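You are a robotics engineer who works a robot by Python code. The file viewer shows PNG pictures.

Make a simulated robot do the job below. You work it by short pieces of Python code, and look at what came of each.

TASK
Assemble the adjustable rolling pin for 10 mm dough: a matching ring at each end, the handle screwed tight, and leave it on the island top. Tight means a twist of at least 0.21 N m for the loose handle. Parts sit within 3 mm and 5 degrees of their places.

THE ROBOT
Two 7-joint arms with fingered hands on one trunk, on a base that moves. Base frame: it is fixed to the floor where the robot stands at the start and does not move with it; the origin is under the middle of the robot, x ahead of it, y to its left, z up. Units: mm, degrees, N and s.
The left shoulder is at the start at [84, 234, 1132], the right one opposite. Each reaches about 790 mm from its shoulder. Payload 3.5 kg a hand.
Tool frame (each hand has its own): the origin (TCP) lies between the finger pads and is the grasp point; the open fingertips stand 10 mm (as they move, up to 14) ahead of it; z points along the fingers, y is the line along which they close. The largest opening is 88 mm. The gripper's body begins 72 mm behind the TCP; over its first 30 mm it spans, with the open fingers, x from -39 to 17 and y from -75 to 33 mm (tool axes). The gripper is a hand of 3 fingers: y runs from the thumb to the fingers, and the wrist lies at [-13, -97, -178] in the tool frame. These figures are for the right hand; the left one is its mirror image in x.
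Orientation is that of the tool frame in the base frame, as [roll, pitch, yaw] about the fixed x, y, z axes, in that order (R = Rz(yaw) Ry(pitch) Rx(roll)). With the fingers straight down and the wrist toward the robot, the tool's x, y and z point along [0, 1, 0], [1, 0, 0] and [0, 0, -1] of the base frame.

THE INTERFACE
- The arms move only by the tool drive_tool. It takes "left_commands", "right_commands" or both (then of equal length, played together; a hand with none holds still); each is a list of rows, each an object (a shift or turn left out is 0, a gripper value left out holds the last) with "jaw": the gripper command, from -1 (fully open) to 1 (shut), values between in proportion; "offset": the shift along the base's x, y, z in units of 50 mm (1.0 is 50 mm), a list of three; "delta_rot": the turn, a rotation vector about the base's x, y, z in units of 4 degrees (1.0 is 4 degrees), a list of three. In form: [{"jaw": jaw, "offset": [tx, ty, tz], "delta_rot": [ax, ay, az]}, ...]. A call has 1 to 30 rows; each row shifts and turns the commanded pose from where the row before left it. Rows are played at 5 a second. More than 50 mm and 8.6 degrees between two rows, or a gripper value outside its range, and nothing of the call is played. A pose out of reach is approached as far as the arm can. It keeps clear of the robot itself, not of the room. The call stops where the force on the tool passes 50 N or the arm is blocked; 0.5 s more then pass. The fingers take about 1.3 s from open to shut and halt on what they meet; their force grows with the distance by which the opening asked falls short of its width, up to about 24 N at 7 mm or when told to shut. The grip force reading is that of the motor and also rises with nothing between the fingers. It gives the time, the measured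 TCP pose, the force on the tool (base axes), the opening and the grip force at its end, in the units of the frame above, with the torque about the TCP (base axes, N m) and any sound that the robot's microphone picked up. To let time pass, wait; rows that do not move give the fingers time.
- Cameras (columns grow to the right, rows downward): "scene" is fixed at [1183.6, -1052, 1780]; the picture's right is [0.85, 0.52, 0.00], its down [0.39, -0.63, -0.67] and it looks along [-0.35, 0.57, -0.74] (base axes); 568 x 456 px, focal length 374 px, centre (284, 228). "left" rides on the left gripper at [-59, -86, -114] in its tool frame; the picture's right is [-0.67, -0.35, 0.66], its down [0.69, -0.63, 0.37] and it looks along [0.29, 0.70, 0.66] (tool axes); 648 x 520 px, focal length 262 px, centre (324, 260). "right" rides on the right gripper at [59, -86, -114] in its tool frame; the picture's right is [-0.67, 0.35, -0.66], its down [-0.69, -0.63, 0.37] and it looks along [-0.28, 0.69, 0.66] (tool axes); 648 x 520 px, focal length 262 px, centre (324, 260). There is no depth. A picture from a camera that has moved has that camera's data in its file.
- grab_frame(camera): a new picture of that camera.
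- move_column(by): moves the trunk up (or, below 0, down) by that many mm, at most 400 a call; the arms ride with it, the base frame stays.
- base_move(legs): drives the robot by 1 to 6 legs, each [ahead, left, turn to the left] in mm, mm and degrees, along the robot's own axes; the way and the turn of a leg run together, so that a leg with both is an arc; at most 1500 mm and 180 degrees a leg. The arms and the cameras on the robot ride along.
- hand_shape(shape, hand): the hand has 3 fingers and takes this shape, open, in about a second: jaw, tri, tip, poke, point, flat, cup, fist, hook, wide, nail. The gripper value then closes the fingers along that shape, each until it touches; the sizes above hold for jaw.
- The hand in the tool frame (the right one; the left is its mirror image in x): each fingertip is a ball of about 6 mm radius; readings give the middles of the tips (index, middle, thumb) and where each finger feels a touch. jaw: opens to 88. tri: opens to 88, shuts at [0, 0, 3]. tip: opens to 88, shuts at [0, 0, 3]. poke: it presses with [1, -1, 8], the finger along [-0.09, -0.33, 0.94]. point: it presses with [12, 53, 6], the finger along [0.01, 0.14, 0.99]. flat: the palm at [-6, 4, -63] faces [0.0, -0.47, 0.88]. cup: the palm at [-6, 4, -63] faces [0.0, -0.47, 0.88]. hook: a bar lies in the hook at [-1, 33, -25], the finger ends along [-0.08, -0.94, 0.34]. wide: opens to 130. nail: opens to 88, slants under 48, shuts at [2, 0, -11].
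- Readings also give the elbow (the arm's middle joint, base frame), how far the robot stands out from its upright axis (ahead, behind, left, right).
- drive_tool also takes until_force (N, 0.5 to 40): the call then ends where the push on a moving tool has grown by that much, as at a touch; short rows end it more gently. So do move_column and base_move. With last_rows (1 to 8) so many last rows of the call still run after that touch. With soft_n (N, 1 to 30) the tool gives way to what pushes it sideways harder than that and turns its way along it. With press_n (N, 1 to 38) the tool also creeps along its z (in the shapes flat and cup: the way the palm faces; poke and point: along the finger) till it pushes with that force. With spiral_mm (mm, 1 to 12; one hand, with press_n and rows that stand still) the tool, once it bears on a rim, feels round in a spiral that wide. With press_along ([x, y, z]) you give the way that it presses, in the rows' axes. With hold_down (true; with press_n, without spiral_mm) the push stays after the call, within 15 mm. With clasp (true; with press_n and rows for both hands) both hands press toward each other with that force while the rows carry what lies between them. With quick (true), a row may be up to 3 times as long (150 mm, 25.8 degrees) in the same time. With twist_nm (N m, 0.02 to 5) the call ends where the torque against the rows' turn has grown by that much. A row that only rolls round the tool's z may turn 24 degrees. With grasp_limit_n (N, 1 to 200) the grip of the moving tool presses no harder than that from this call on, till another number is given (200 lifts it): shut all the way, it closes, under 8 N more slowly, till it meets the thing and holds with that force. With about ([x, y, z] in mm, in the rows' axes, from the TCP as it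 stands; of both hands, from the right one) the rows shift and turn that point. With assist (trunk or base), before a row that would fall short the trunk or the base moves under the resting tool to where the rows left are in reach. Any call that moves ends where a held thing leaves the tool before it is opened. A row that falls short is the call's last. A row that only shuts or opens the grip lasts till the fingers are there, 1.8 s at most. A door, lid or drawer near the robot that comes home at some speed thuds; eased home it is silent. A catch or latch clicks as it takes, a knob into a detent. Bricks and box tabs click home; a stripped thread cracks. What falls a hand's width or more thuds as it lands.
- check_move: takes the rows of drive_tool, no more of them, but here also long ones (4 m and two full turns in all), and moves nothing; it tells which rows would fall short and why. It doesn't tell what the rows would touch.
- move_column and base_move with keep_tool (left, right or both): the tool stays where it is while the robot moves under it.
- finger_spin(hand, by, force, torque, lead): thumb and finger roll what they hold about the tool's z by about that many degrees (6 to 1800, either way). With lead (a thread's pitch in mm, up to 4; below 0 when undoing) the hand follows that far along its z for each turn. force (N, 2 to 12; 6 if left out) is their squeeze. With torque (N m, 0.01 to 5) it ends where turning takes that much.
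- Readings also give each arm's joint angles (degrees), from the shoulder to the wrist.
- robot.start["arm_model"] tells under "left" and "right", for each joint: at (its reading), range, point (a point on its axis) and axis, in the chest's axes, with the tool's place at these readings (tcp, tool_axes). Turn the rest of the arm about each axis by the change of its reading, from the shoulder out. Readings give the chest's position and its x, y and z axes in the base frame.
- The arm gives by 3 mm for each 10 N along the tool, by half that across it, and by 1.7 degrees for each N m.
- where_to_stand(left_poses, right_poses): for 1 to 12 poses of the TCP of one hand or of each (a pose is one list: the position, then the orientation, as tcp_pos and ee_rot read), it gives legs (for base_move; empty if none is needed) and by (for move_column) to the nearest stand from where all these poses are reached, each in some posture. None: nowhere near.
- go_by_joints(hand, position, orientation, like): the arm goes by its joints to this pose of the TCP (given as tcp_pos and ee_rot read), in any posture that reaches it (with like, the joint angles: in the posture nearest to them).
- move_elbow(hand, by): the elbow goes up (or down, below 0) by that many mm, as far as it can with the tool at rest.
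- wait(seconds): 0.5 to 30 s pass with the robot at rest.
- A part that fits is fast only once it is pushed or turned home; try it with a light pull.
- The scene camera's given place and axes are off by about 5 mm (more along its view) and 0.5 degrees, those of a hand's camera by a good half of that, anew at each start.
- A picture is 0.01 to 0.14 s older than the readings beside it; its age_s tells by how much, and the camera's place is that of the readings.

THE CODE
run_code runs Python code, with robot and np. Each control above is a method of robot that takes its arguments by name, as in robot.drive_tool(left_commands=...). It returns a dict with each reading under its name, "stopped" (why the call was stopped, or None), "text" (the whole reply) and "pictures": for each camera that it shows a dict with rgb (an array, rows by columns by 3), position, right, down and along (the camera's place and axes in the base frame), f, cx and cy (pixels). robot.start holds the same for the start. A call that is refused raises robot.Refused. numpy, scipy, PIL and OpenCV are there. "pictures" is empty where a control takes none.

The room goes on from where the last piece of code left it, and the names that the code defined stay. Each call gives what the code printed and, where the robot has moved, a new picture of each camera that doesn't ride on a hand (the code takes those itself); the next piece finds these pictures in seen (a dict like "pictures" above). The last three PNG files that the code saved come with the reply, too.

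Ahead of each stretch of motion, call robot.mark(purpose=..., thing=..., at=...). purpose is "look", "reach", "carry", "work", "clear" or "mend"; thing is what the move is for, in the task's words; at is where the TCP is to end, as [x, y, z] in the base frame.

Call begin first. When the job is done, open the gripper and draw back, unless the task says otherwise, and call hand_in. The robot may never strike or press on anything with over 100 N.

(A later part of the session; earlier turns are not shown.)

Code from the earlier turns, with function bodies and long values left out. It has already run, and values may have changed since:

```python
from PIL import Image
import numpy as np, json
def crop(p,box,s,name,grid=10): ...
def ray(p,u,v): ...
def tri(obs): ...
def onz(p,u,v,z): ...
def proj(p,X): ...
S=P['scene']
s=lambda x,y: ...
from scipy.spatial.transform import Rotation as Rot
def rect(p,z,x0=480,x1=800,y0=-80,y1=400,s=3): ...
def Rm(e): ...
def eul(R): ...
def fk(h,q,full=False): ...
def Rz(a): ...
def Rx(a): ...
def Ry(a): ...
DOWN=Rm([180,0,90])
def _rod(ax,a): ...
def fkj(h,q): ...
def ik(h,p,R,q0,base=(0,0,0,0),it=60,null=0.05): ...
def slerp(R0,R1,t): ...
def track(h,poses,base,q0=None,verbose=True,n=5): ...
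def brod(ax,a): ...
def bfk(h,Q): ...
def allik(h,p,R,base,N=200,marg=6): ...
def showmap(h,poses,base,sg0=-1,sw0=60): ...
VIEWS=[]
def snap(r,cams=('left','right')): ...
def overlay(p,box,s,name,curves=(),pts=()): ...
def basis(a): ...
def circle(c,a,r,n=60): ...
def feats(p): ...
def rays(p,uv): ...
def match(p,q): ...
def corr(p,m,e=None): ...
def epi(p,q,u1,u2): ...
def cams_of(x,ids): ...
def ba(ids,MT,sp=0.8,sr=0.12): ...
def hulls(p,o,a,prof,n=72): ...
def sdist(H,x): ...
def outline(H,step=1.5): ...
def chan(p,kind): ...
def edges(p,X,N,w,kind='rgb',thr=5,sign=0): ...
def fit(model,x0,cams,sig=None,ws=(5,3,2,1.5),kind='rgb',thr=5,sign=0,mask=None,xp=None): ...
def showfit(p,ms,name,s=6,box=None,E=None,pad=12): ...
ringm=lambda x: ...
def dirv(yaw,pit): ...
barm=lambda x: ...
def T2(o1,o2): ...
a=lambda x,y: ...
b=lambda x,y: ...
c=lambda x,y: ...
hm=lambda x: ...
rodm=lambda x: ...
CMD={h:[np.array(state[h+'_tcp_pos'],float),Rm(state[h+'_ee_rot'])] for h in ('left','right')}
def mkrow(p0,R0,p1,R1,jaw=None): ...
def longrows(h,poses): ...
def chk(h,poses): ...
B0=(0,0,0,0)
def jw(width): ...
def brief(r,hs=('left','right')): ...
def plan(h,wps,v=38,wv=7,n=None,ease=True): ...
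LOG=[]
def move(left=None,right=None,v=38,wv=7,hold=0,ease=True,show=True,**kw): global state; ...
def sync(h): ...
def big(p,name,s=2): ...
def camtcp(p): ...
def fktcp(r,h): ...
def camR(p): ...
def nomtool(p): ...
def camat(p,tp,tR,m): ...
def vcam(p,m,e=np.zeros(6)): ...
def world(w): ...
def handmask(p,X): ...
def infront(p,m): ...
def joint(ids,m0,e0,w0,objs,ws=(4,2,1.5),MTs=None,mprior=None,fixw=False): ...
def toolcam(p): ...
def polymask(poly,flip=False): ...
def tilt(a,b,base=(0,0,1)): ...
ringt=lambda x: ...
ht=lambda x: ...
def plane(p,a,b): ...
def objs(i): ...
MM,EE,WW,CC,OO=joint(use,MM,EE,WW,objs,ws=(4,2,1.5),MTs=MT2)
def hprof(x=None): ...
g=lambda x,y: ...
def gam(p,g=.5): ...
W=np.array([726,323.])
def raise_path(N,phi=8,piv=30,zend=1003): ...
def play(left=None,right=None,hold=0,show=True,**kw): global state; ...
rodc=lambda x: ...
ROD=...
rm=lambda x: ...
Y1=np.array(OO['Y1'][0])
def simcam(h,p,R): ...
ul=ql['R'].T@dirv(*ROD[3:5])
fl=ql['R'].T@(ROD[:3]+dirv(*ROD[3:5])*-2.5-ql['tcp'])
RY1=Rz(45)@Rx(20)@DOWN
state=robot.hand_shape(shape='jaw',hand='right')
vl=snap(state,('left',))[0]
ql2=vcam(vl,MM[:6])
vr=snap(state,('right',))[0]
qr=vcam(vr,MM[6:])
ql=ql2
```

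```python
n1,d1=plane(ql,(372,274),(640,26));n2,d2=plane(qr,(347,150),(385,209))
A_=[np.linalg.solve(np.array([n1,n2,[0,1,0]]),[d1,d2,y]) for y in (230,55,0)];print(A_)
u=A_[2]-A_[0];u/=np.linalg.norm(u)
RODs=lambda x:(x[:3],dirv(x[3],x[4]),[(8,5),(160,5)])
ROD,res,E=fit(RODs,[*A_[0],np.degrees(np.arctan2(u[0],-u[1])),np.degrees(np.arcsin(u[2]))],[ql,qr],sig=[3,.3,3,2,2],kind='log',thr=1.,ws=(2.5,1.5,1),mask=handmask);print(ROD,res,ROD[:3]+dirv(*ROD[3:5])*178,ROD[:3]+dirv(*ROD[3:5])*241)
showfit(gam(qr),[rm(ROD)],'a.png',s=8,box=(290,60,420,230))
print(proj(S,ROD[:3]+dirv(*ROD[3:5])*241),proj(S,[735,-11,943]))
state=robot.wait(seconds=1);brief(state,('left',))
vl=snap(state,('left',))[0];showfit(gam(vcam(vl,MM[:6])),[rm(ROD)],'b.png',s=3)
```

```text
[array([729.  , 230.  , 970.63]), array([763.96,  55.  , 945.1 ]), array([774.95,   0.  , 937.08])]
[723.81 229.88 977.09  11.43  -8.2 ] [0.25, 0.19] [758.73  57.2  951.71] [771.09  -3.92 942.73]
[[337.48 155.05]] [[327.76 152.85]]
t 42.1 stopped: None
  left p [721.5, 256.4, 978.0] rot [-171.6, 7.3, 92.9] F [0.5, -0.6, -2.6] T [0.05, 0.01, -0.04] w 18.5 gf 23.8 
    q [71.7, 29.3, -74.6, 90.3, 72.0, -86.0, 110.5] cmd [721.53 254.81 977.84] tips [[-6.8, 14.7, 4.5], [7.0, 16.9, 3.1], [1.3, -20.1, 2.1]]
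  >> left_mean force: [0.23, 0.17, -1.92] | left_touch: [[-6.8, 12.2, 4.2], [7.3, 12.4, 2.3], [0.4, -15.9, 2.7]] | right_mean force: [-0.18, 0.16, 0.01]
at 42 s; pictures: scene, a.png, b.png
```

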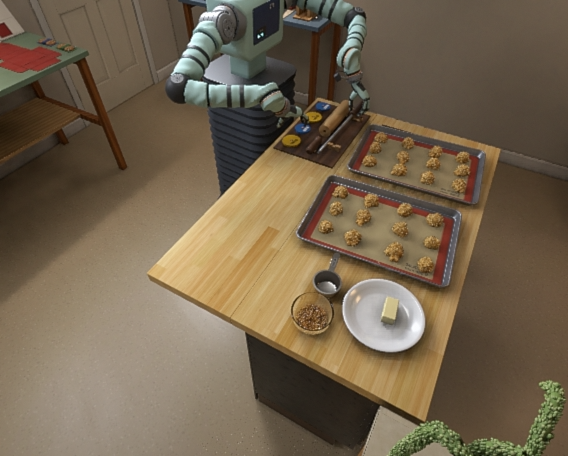

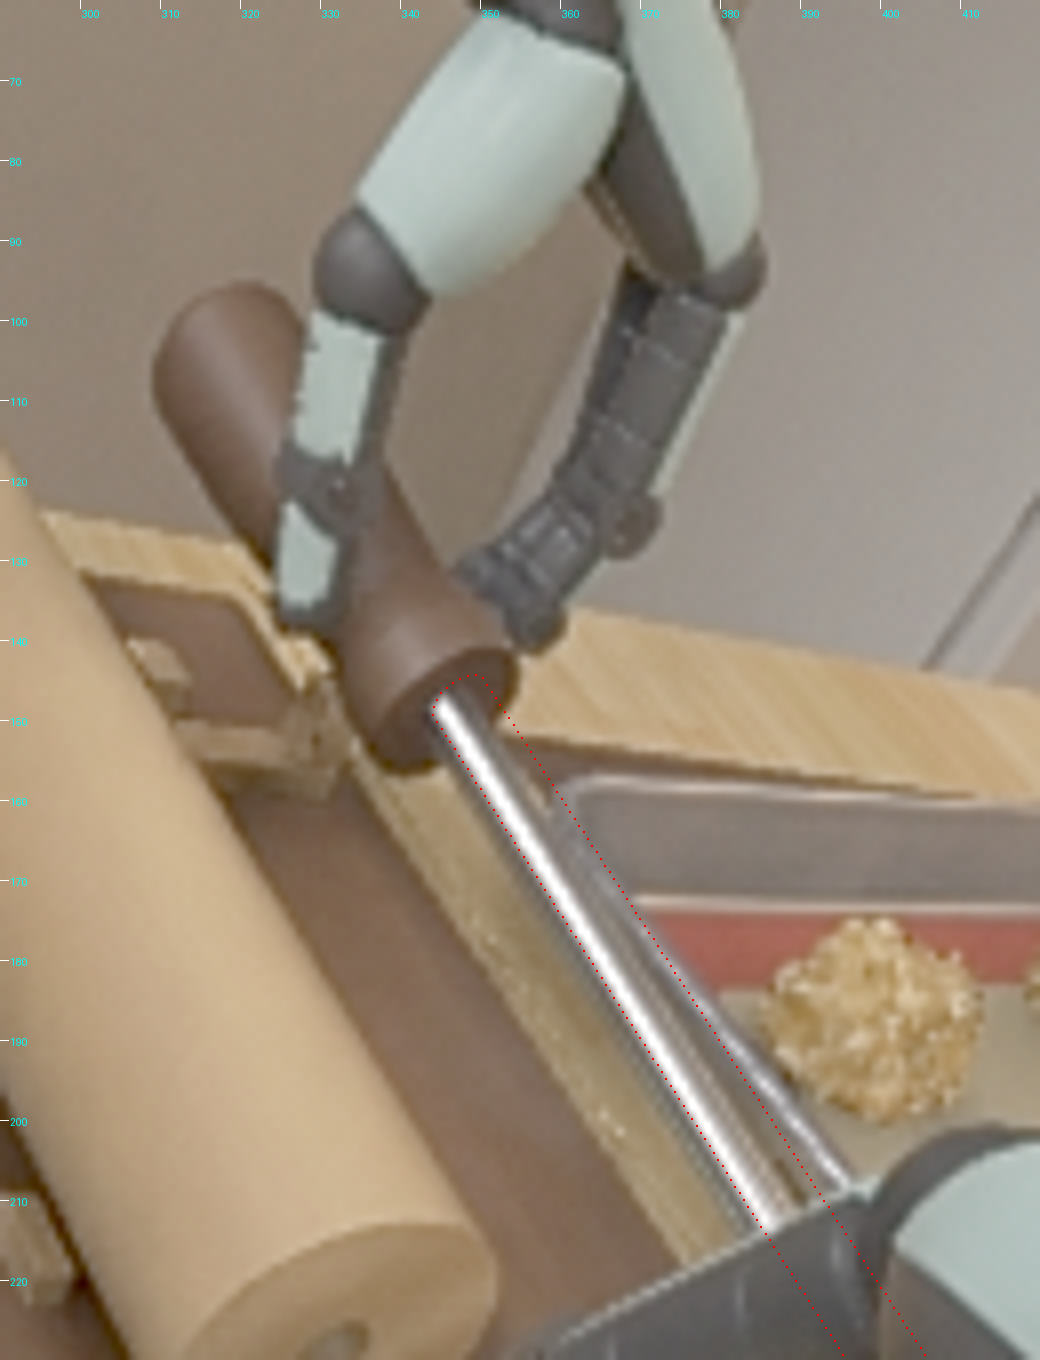

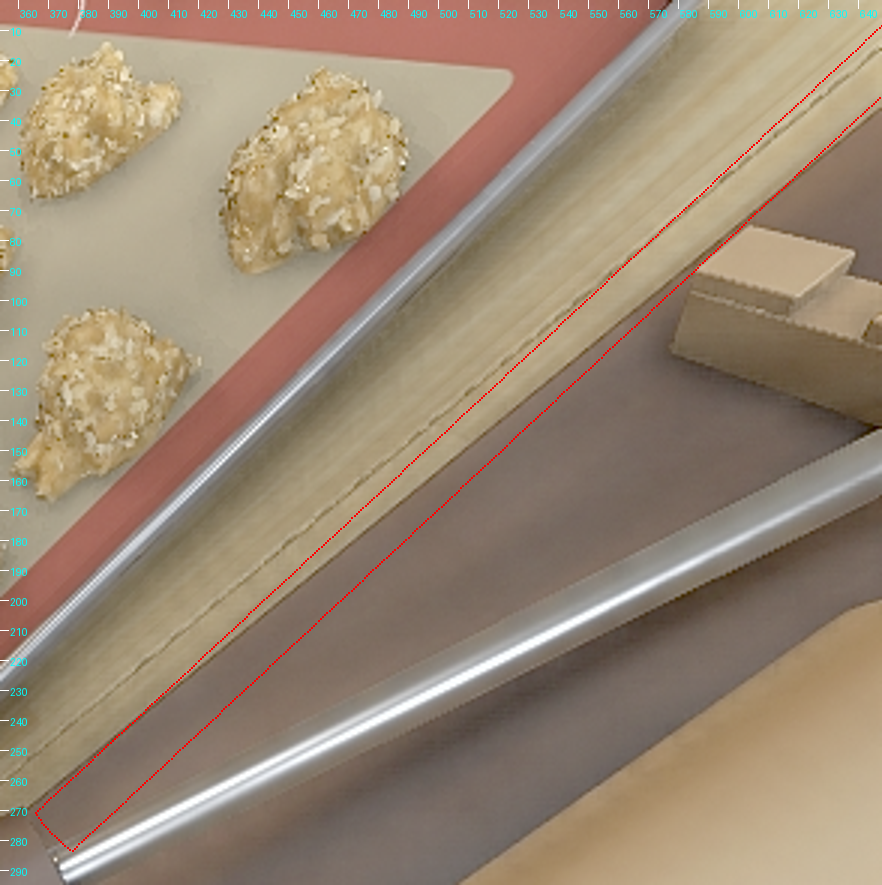

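```python
def rodnow(show=True,guess=None):
    global vl,vr,ql,qr
    vl,vr=snap(state);ql,qr=vcam(vl,MM[:6]),vcam(vr,MM[6:])
    if show:
        M=Image.new('RGB',(1500,900));M.paste(crop(gam(vl,.7),(220,20,648,420),2,'a.png'),(0,0));M.paste(crop(gam(vr,.7),(280,60,440,280),4,'a.png'),(860,0));M.save('a.png')
robot.mark(purpose='mend',thing='calm the swinging rod',at=CMD['left'][0].tolist())
move(left=[(CMD['left'][0],CMD['left'][1],1)],hold=2,grasp_limit_n=10)
ims=[]
for k in range(3):
    v=snap(state,('left',))[0];ims.append(gam(v,.7)['rgb'][20:420,220:])
    if k<2: state=robot.wait(seconds=.5);brief(state,('left',))
Image.fromarray(np.hstack(ims)).save('b.png');rodnow()
```

```text
t 43.7 stopped: None
  left p [721.5, 256.1, 978.1] rot [-171.5, 7.7, 93.2] F [-0.3, 0.9, -1.1] T [0.01, 0.03, -0.18] w 21.3 gf 10.4 
    q [71.7, 29.3, -74.5, 90.3, 71.9, -85.9, 110.6] cmd [721.53 254.81 977.84] tips [[-5.0, 15.7, 4.3], [8.2, 17.8, 2.7], [0.1, -20.3, 2.4]]
  >> left_mean force: [-0.58, 0.26, -1.7] | left_touch: [[-4.5, 12.8, 3.6], [9.1, 14.4, 2.6], [-0.3, -14.9, 2.9]] | right_mean force: [0.16, 0.05, -0.04] | left joints allow a turn about the tool's z of: [120.0, -90.0]
t 44.2 stopped: None
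  left p [720.9, 254.9, 977.1] rot [-171.5, 7.7, 93.2] F [-1.5, 0.2, -1.5] T [0.02, 0.04, -0.17] w 21.3 gf 9.9 
    q [71.6, 29.2, -74.5, 90.0, 71.8, -85.7, 110.5] cmd [721.53 254.81 977.84] tips [[-5.0, 15.7, 4.3], [8.2, 17.8, 2.7], [0.1, -20.3, 2.4]]
  >> left_mean force: [-0.77, 0.24, -1.66] | left_touch: [[-3.8, 13.3, 3.9], [8.1, 14.1, 3.3], [-0.5, -15.5, 2.8]] | right_mean force: [0.25, -0.16, 0.1]
t 44.8 stopped: None
  left p [720.9, 254.9, 977.2] rot [-171.6, 7.6, 93.1] F [0.0, 1.1, -1.6] T [0.0, 0.03, -0.18] w 21.3 gf 10.4 
    q [71.6, 29.2, -74.5, 90.0, 71.8, -85.7, 110.5] cmd [721.53 254.81 977.84] tips [[-5.0, 15.7, 4.3], [8.2, 17.8, 2.7], [0.1, -20.3, 2.4]]
  >> left_mean force: [-1.04, 0.53, -1.98] | left_touch: [[-3.7, 13.8, 4.1], [8.3, 13.6, 3.0], [0.3, -16.2, 3.1]] | right_mean force: [0.28, 0.1, 0.05]
at 45 s; pictures: scene, b.png, a.png
```

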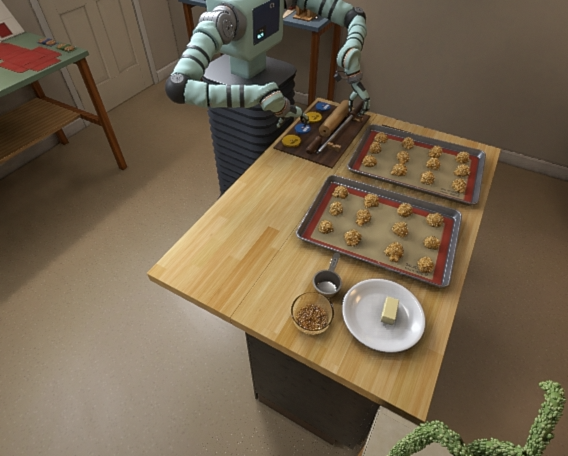

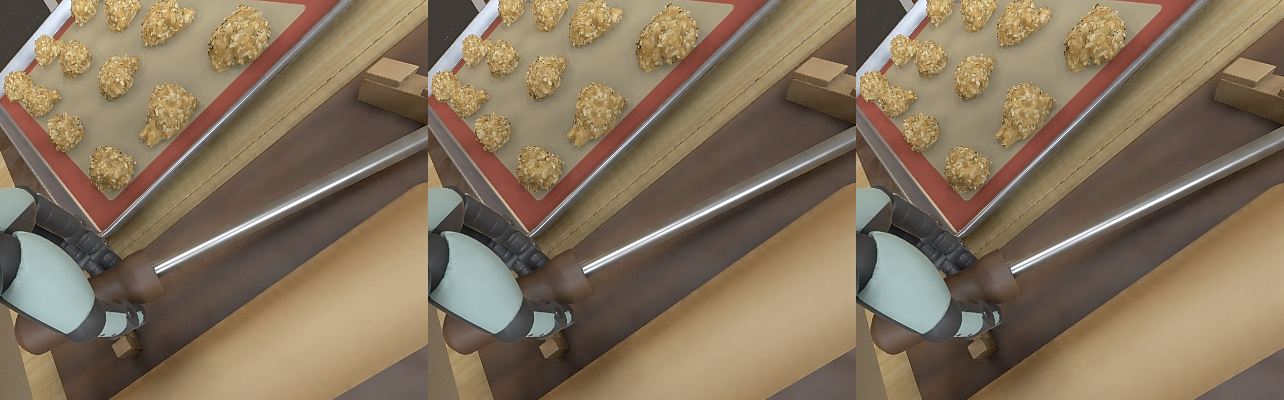

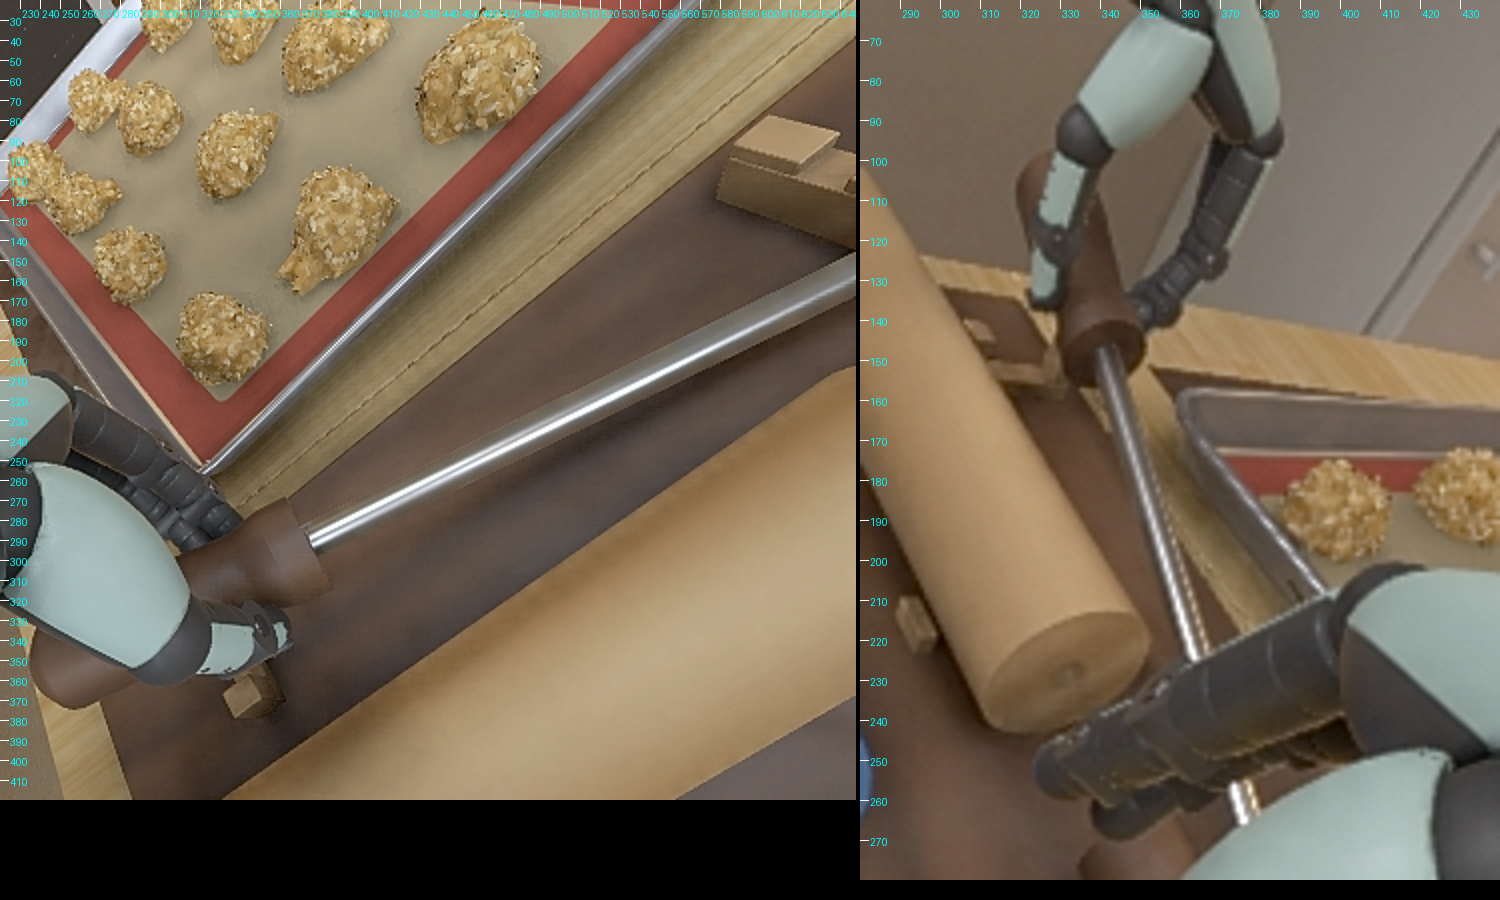

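```python
def rodfit(pl_,pr_,L=160):
    n1,d1=plane(ql,*pl_);n2,d2=plane(qr,*pr_)
    u=np.cross(n1,n2);u/=np.linalg.norm(u);c0=ql['tcp']+ql['R']@[-22,-1,3]
    if u@(ql['R']@[-1,0,0])<0:u=-u
    o=np.linalg.solve(np.array([n1,n2,u]),[d1,d2,u@c0]);a,e1,e2=basis(u)
    m=lambda x:(o+e1*x[0]+e2*x[1],a+(e1*x[2]+e2*x[3])/100,[(10,5),(L,5)])
    x,res,E=fit(m,[0,0,0,0],[ql,qr],sig=[2,2,3,3],kind='log',thr=1.,ws=(2.,1.5,1),mask=handmask)
    o2,u2,_=m(x);u2=u2/np.linalg.norm(u2);print('manual',o,u,'fit',o2,u2,res,'in tool',ql['R'].T@(o2-ql['tcp']),ql['R'].T@u2)
    return o2,u2
o,u=rodfit(((378,290.5),(644,155.5)),((341.5,150),(364.2,223)))
print(o+u*178,o+u*245)
M=Image.new('RGB',(1500,900));M.paste(showfit(gam(ql),[(o,u,[(0,5),(245,5)])],'a.png',s=3),(0,0));M.paste(showfit(gam(qr),[(o,u,[(0,5),(245,5)]),OO['BAR'],OO['HL']],'a.png',s=4,box=(290,110,420,320)),(900,0));M.save('a.png')
```

```text
manual [718.31 235.13 971.62] [-0.08 -0.98 -0.19] fit [717.83 234.59 974.6 ] [-0.1  -0.98 -0.18] [0.09, 1.24] in tool [-20.5   -4.66   6.3 ] [-0.94 -0.1   0.33]
[700.29  60.42 942.3 ] [693.69  -5.13 930.15]
at 45 s; pictures: a.png
```

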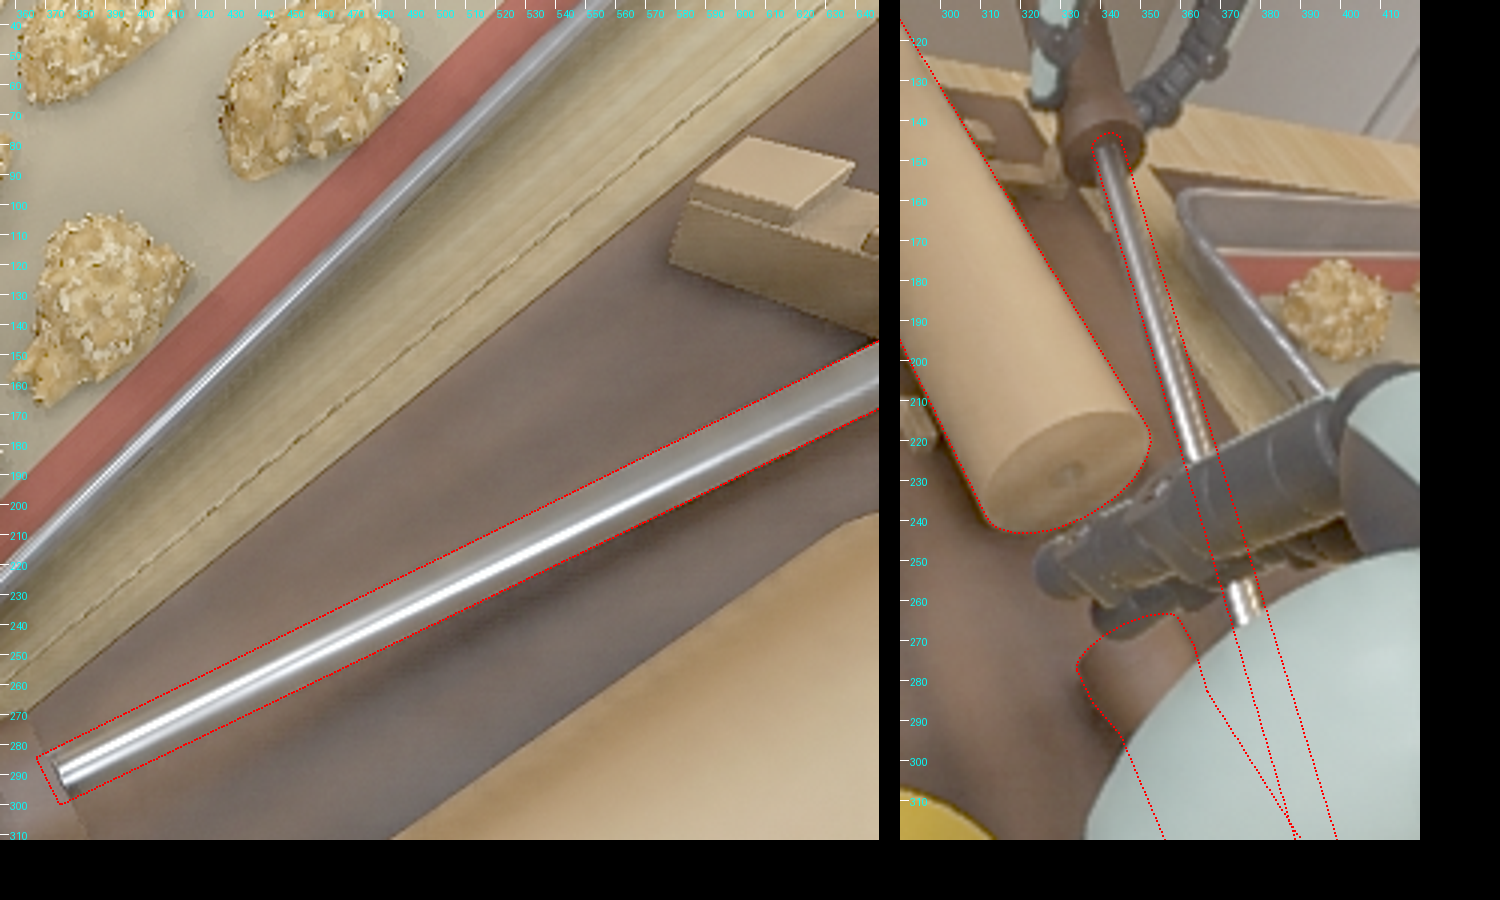

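```python
lpl=np.array([1.,-2,3])
CMD['left']=[ql['tcp'].copy(),ql['R'].copy()]
def rot_about(h,Q,lp,shift=(0,0,0)):
    p,R=CMD[h];c=p+R@lp;return (c+np.array(shift)-Q@R@lp,Q@R)
def rot_to(a,b):
    a=np.array(a,float)/np.linalg.norm(a);b=np.array(b,float)/np.linalg.norm(b);c=np.cross(a,b);s=np.linalg.norm(c)
    return Rot.from_rotvec(c/max(s,1e-9)*np.arctan2(s,a@b)).as_matrix()
want=CMD['left'][1]@np.array([-1,0,-np.tan(np.radians(4))])
robot.mark(purpose='mend',thing='realign the hand on the fixed handle',at=CMD['left'][0].tolist())
move(left=[rot_about('left',rot_to(want,u),lpl)],wv=5,hold=1)
rodnow()
```

```text
t 46.5 stopped: None
  left p [722.2, 253.6, 976.7] rot [-171.6, -14.6, 83.9] F [-0.6, -0.5, -2.0] T [-0.08, -0.01, -0.06] w 22.2 gf 10.0 
    q [79.4, 19.2, -81.2, 80.0, 79.4, -101.0, 103.4] cmd [721.99 254.53 976.93] tips [[-5.0, 15.7, 4.3], [8.3, 16.8, 3.5], [-3.0, -20.0, 3.3]]
  >> left_touch: [[-3.5, 13.3, 4.1], [7.9, 13.6, 3.3], [-3.6, -15.8, 3.5]] | left joints allow a turn about the tool's z of: [110.0, -70.0]
at 47 s; pictures: scene, a.png
```

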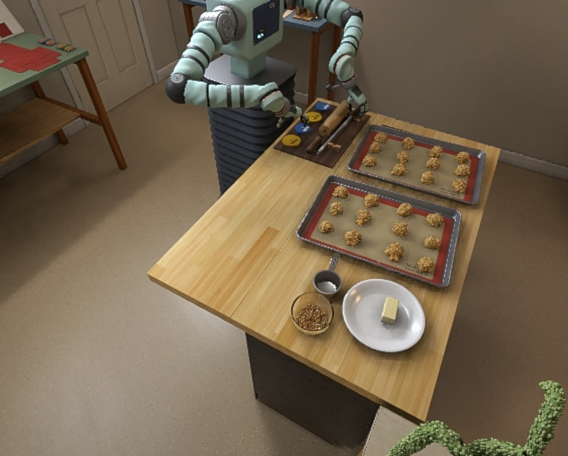

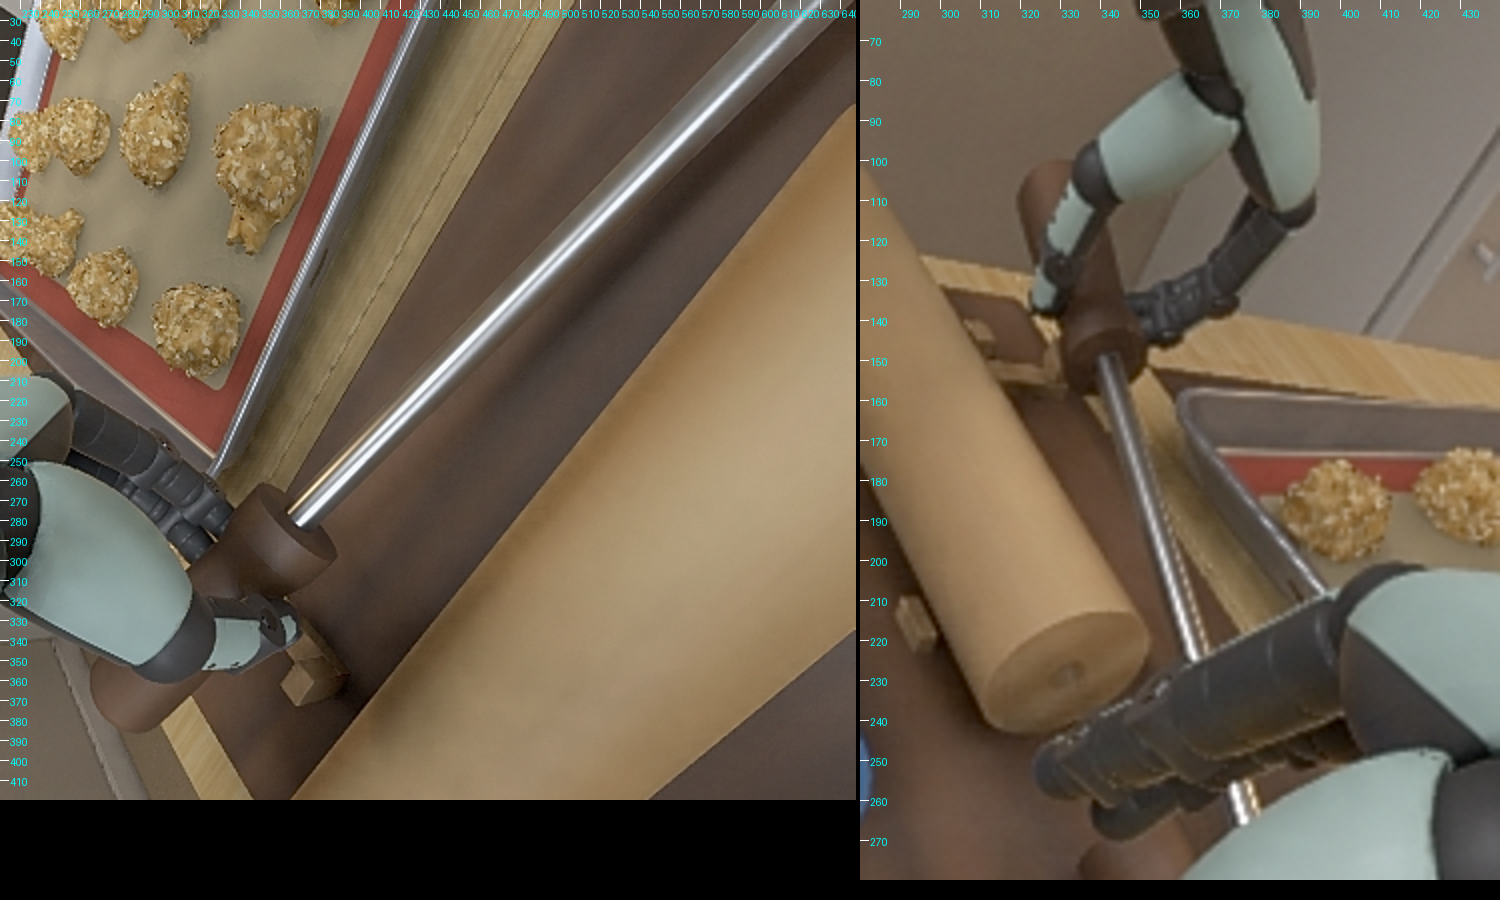

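```python
axr=np.cross(u,[0,0,1]);axr/=np.linalg.norm(axr)
Qa=lambda a:Rot.from_rotvec(axr*np.radians(a)).as_matrix()
robot.mark(purpose='carry',thing='rod with the fixed handle, to stand upright',at=[727,326,991])
move(left=[rot_about('left',Qa(32),lpl,[0,12,20])],wv=3.5,v=10,hold=2,grasp_limit_n=13)
v1=snap(state,('left',))[0]
state=robot.wait(seconds=.5);brief(state,('left',))
rodnow();Image.fromarray(np.hstack([gam(v1,.7)['rgb'][:420,220:],gam(vl,.7)['rgb'][:420,220:]])).save('b.png')
```

```text
t 49.4 stopped: None
  left p [721.5, 266.2, 998.2] rot [-172.0, 17.5, 83.9] F [-0.3, 0.0, -1.1] T [0.04, -0.04, -0.01] w 21.8 gf 12.8 
    q [66.3, 36.8, -67.7, 94.9, 71.7, -72.0, 93.4] cmd [722.14 268.01 997.46] tips [[-6.4, 16.1, 3.8], [9.1, 16.9, 2.9], [-0.4, -20.3, 3.3]]
  >> left_mean force: [0.0, 0.25, -1.89] | left_touch: [[-5.6, 13.2, 3.8], [8.7, 12.7, 2.6], [-0.5, -16.0, 2.7]] | right_mean force: [-0.3, 0.15, -0.05] | left joints allow a turn about the tool's z of: [120.0, -100.0]
t 49.9 stopped: None
  left p [721.6, 266.3, 998.3] rot [-172.0, 17.5, 83.9] F [-0.3, 0.2, -1.7] T [0.03, -0.06, 0.0] w 21.8 gf 12.4 
    q [66.3, 36.8, -67.7, 94.9, 71.7, -72.0, 93.4] cmd [722.14 268.01 997.46] tips [[-6.4, 16.1, 3.8], [9.1, 16.9, 2.9], [-0.4, -20.3, 3.3]]
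  >> left_mean force: [-0.01, 0.03, -2.03] | left_touch: [[-4.9, 12.8, 4.7], [9.8, 12.9, 2.2], [-0.9, -16.6, 3.1]] | right_mean force: [-0.14, -0.13, -0.11]
at 50 s; pictures: scene, a.png, b.png
```

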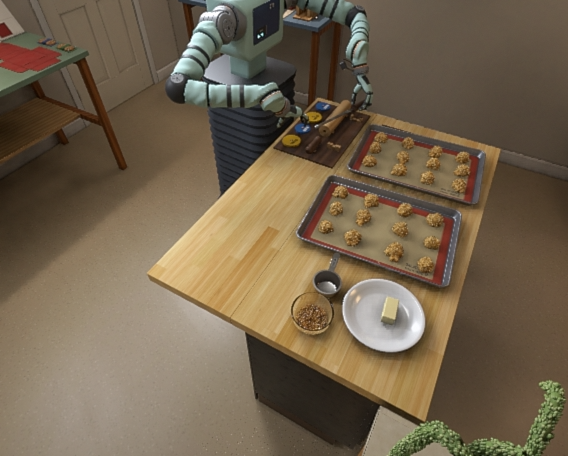

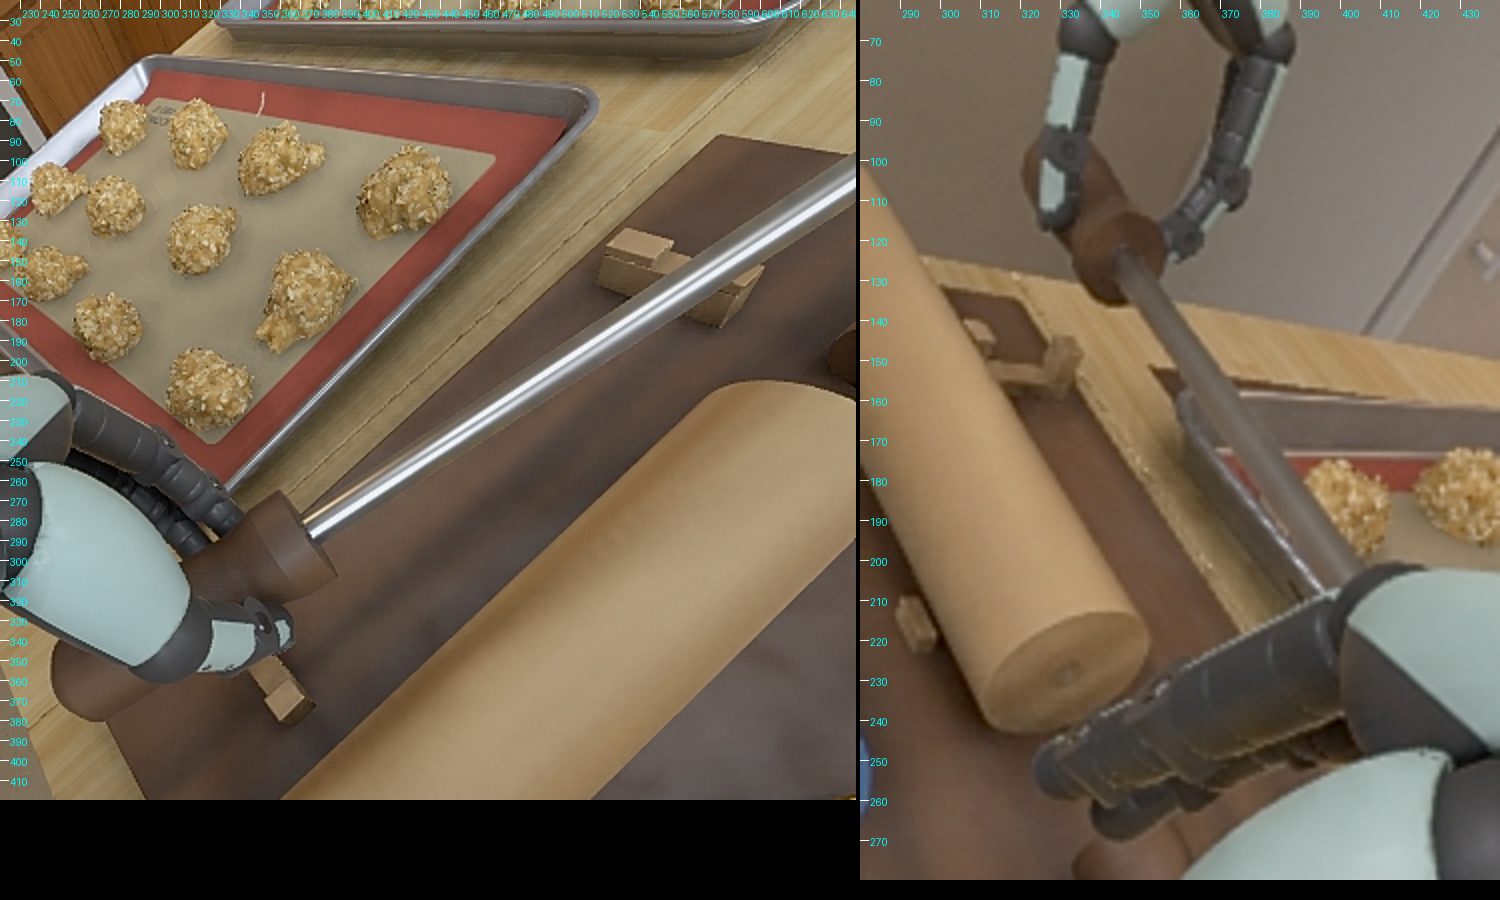

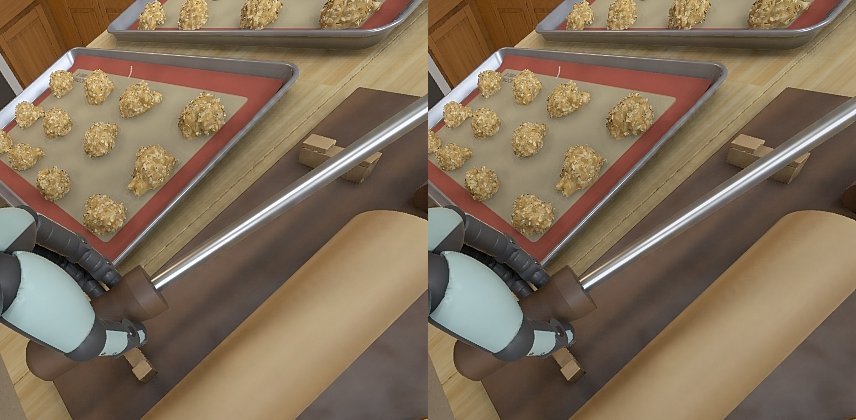

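```python
def rodfit(pl_,pr_,L=160,ws=(2.,1.5,1)):
    n1,d1=plane(ql,*pl_);n2,d2=plane(qr,*pr_)
    u=np.cross(n1,n2);u/=np.linalg.norm(u);c0=ql['tcp']+ql['R']@[-22,-1,3]
    if u@(ql['R']@[-1,0,0])<0:u=-u
    o=np.linalg.solve(np.array([n1,n2,u]),[d1,d2,u@c0]);a,e1,e2=basis(u)
    m=lambda x:(o+e1*x[0]+e2*x[1],a+(e1*x[2]+e2*x[3])/100,[(10,5),(L,5)])
    x,res,E=fit(m,[0,0,0,0],[ql,qr],sig=[2,2,3,3],kind='log',thr=1.,ws=ws,mask=handmask)
    o2,u2,_=m(x);u2=u2/np.linalg.norm(u2);print('manual',o,u*100,'fit',o2,u2*100,res,'in tool',ql['R'].T@(o2-ql['tcp']),ql['R'].T@u2*100,'plane angle',np.degrees(np.arccos(abs(n1@n2))))
    return o2,u2
o,u=rodfit(((376,283.5),(644,111.5)),((347,128),(397.5,198)))
print(o+u*245)
M=Image.new('RGB',(1500,900));M.paste(showfit(gam(ql),[(o,u,[(0,5),(245,5)])],'a.png',s=3),(0,0));M.paste(showfit(gam(qr),[(o,u,[(0,5),(245,5)]),(o,-u,hprof())],'a.png',s=4,box=(290,70,440,280)),(900,0));M.save('a.png')
```

```text
manual [720.47 244.57 995.15] [-20.17 -97.03  13.33] fit [719.13 245.1  996.98] [-18.89 -97.52  11.57] [0.31, 0.31] in tool [-21.01  -0.54   8.57] [-97.88  -5.7   19.68] plane angle 33.31914084651635
[ 672.83    6.19 1025.32]
at 50 s; pictures: a.png
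```

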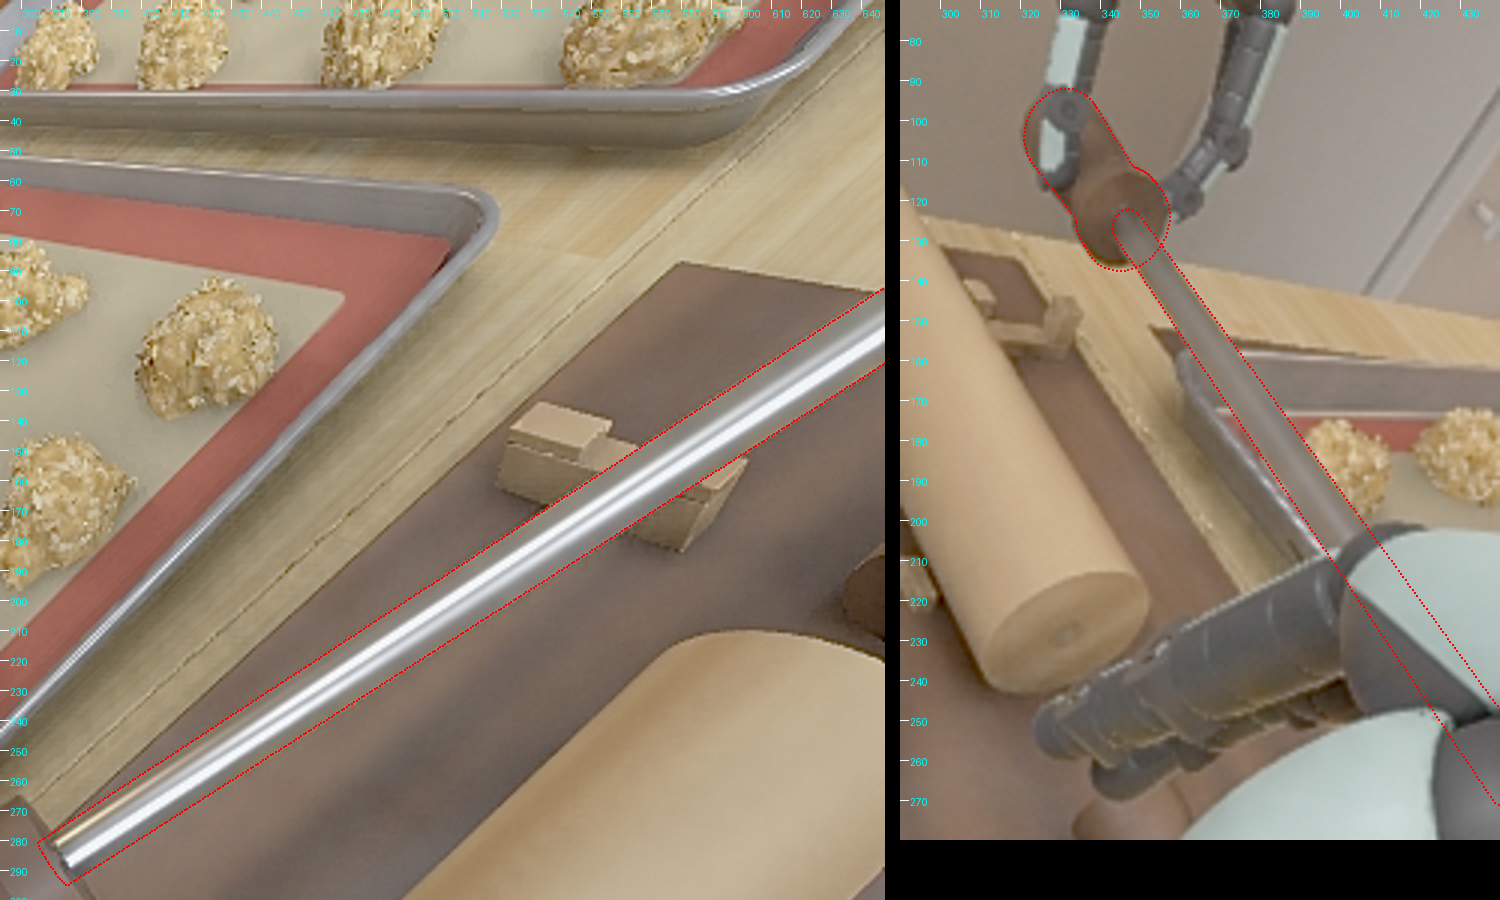

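```python
CMD['left']=[ql['tcp'].copy(),ql['R'].copy()]
ul=ql['R'].T@(u+np.array([-20.17,-97.03,13.33])/100)/2;ul/=np.linalg.norm(ul)
lpl=np.array([1.,-.5,3.5])
Qf=rot_to(CMD['left'][1]@ul,[0,0,1]);zt=(Qf@CMD['left'][1])[:,2];yaw=np.degrees(np.arctan2(zt[0],-zt[1]));print('yaw',yaw)
RLU=Rz(2-yaw)@Qf@CMD['left'][1]
c0=CMD['left'][0]+CMD['left'][1]@lpl
wps=[]
for a_,zz in ((.33,1012),(.66,1012),(1,1004)):
    R=slerp(CMD['left'][1],RLU,a_);c=np.r_[c0[:2]+(W-c0[:2])*min(1,a_*1.15),zz];wps.append((c-R@lpl,R));print(c,R@ul,c-65*R@ul)
rows,_=plan('left',wps,v=15,wv=4.5);print(len(rows),robot.check_move(left_commands=rows)['text'])
move(left=wps,v=15,wv=4.5,hold=2)
vl,vr=snap(state);ql,qr=vcam(vl,MM[:6]),vcam(vr,MM[6:])
cp=ql['tcp']+ql['R']@lpl;o=cp+[0,0,23];u=np.array([0,0,1.])
def rodshow(o,u):
    M=Image.new('RGB',(1600,1000));M.paste(showfit(gam(ql),[(o,u,[(0,5),(200,5)]),(o,-u,hprof())],'a.png',s=2,box=(200,0,648,420)),(0,0));M.paste(showfit(gam(qr),[(o,u,[(0,5),(150,5)]),(o,-u,hprof())],'a.png',s=6,box=(280,0,396,160)),(900,0));M.save('a.png')
rodshow(o,u)
```

```text
yaw -17.8136966704717
[ 723.68  288.49 1012.  ] [-0.11 -0.82  0.56] [730.55 341.72 975.33]
[ 725.1  309.6 1012. ] [-0.04 -0.47  0.88] [727.39 340.31 954.76]
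[ 726.  323. 1004.] [-0. -0.  1.] [726. 323. 939.]
21 every row is in reach
left fingertips at the last pose, as now bent (base frame): [[741.0, 324.0, 1009.0], [741.0, 322.0, 995.0], [704.0, 323.0, 1007.0]]
t 54.6 stopped: None
  left p [724.0, 326.2, 1003.2] rot [-17.8, 78.5, -106.1] F [-0.1, -0.1, -2.9] T [-0.01, -0.01, -0.04] w 21.7 gf 13.6 
    q [15.9, 17.8, -17.9, 80.8, 135.5, -38.1, 6.2] cmd [ 726.44  326.64 1004.29] tips [[-6.4, 16.1, 3.8], [9.1, 16.9, 2.9], [-2.3, -19.1, 2.4]]
  >> left_mean force: [-0.08, 0.39, -1.55] | left_touch: [[-5.0, 13.4, 3.3], [8.9, 12.6, 3.5], [-2.1, -16.4, 2.3]] | right_mean force: [-0.16, -0.19, -0.28] | left joints allow a turn about the tool's z of: [60.0, -130.0]
at 55 s; pictures: scene, a.png
```

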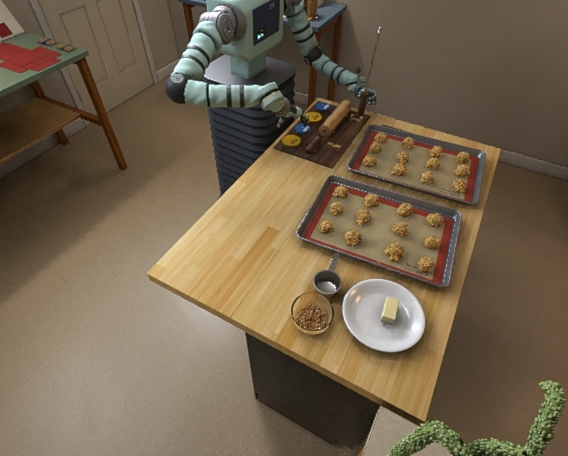

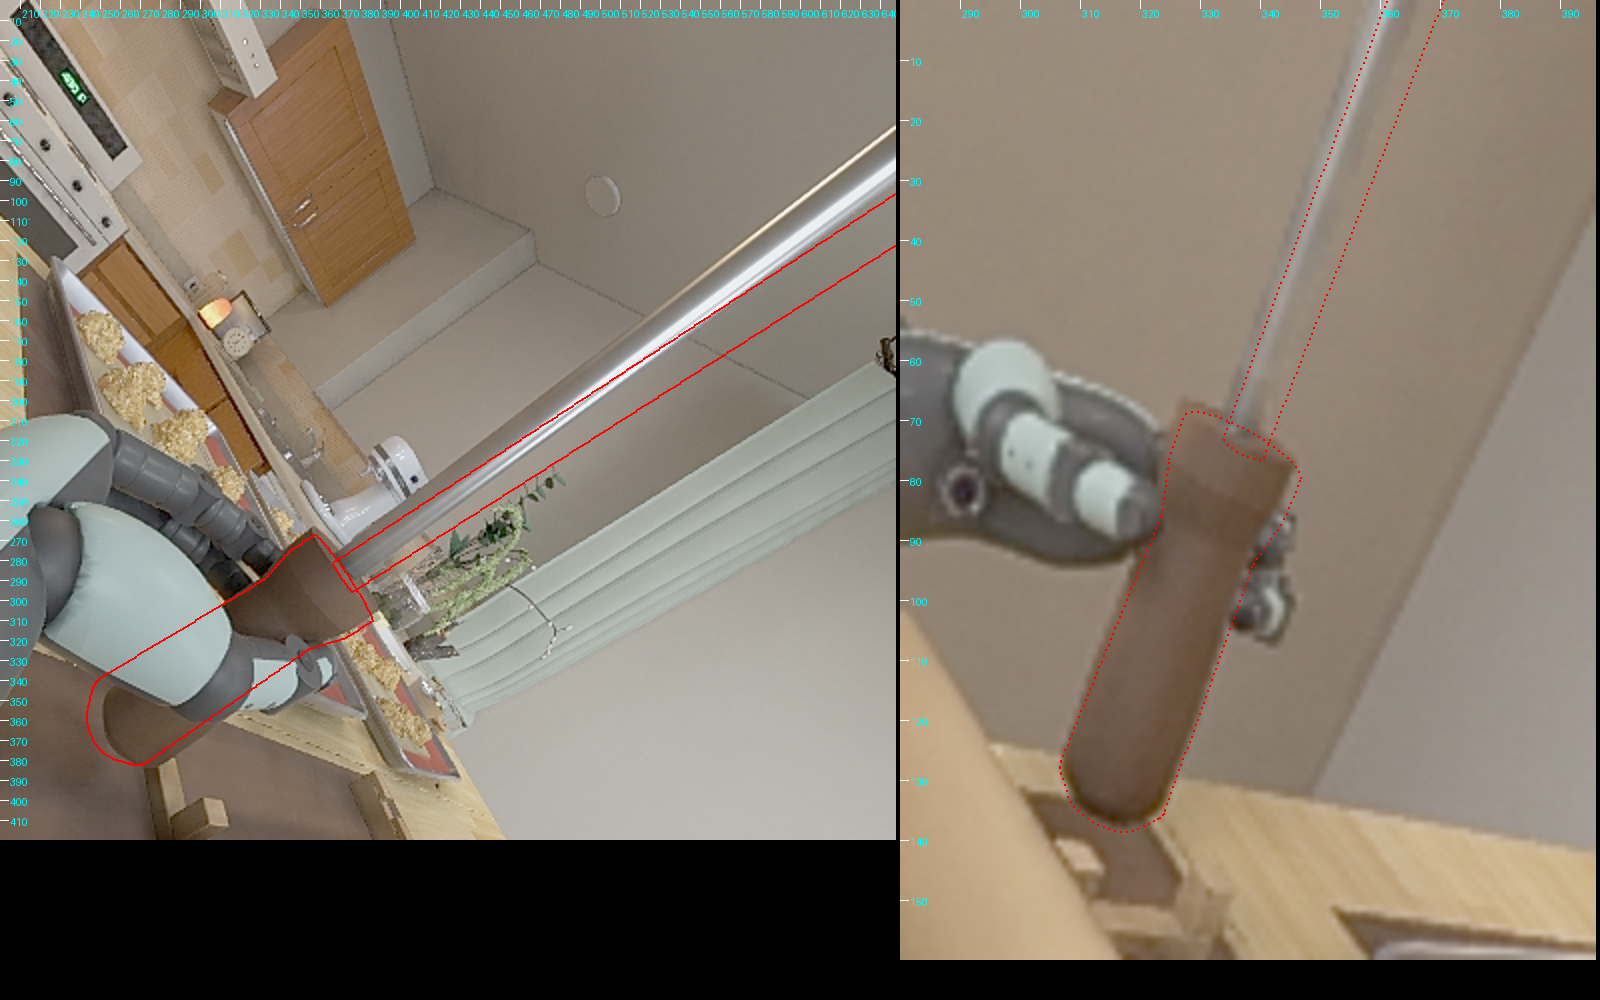

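```python
def stand_model(x,L=200):
    u=np.array([x[3]/100,x[4]/100,1.]);u/=np.linalg.norm(u)
    return (x[:3],u,[(-s,r) for s,r in hprof()][::-1]+[(0,5),(L,5)])
LM=polymask([(0,200),(255,205),(337,270),(312,300),(312,320),(345,315),(368,330),(335,360),(290,365),(200,320),(0,520)])
def smask(p,X):
    if p['cam']=='left': return LM(p,X)
    return ~((X[:,1]>68)&(X[:,1]<110)&((X[:,0]<326)&(X[:,1]<95)|(X[:,0]>333)&(X[:,1]>83)))
n1,d1=plane(ql,(371,283),(646,79));n2,d2=plane(qr,(337.5,70),(361.5,1));u=np.cross(n1,n2);u/=u[2];o=np.linalg.solve(np.array([n1,n2,[0,0,1]]),[d1,d2,1028]);print(o,u*100,np.degrees(np.arccos(abs(n1@n2))))
x,res,E=fit(stand_model,[*o,u[0]*100,u[1]*100],[ql,qr],sig=[2,2,2,3,3],kind='log',thr=1.,ws=(2.5,1.5,1),mask=smask);print(x,res)
o,u,_=stand_model(x);rodshow(o,u);print('butt',o-u*89.7,'tip',o+u*245,'tool',ql['R'].T@(o-ql['tcp']),ql['R'].T@u)
S2=dict(seen['scene']);print(proj(S2,[o+u*245,o-u*89.7]));crop(S2,(345,15,395,125),10,'b.png')
```

```text
[ 725.45  327.22 1028.  ] [  1.14   8.54 100.  ] 66.77169957720386
[ 727.09  323.87 1029.26    5.57    3.92] [0.33, 0.61]
butt [722.11 320.37 939.77] tip [ 740.7   333.45 1273.7 ] tool [-24.44   0.08   7.58] [-0.99 -0.    0.15]
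[[381.75  26.04]
 [360.92 111.38]]
at 55 s; pictures: a.png, b.png
```

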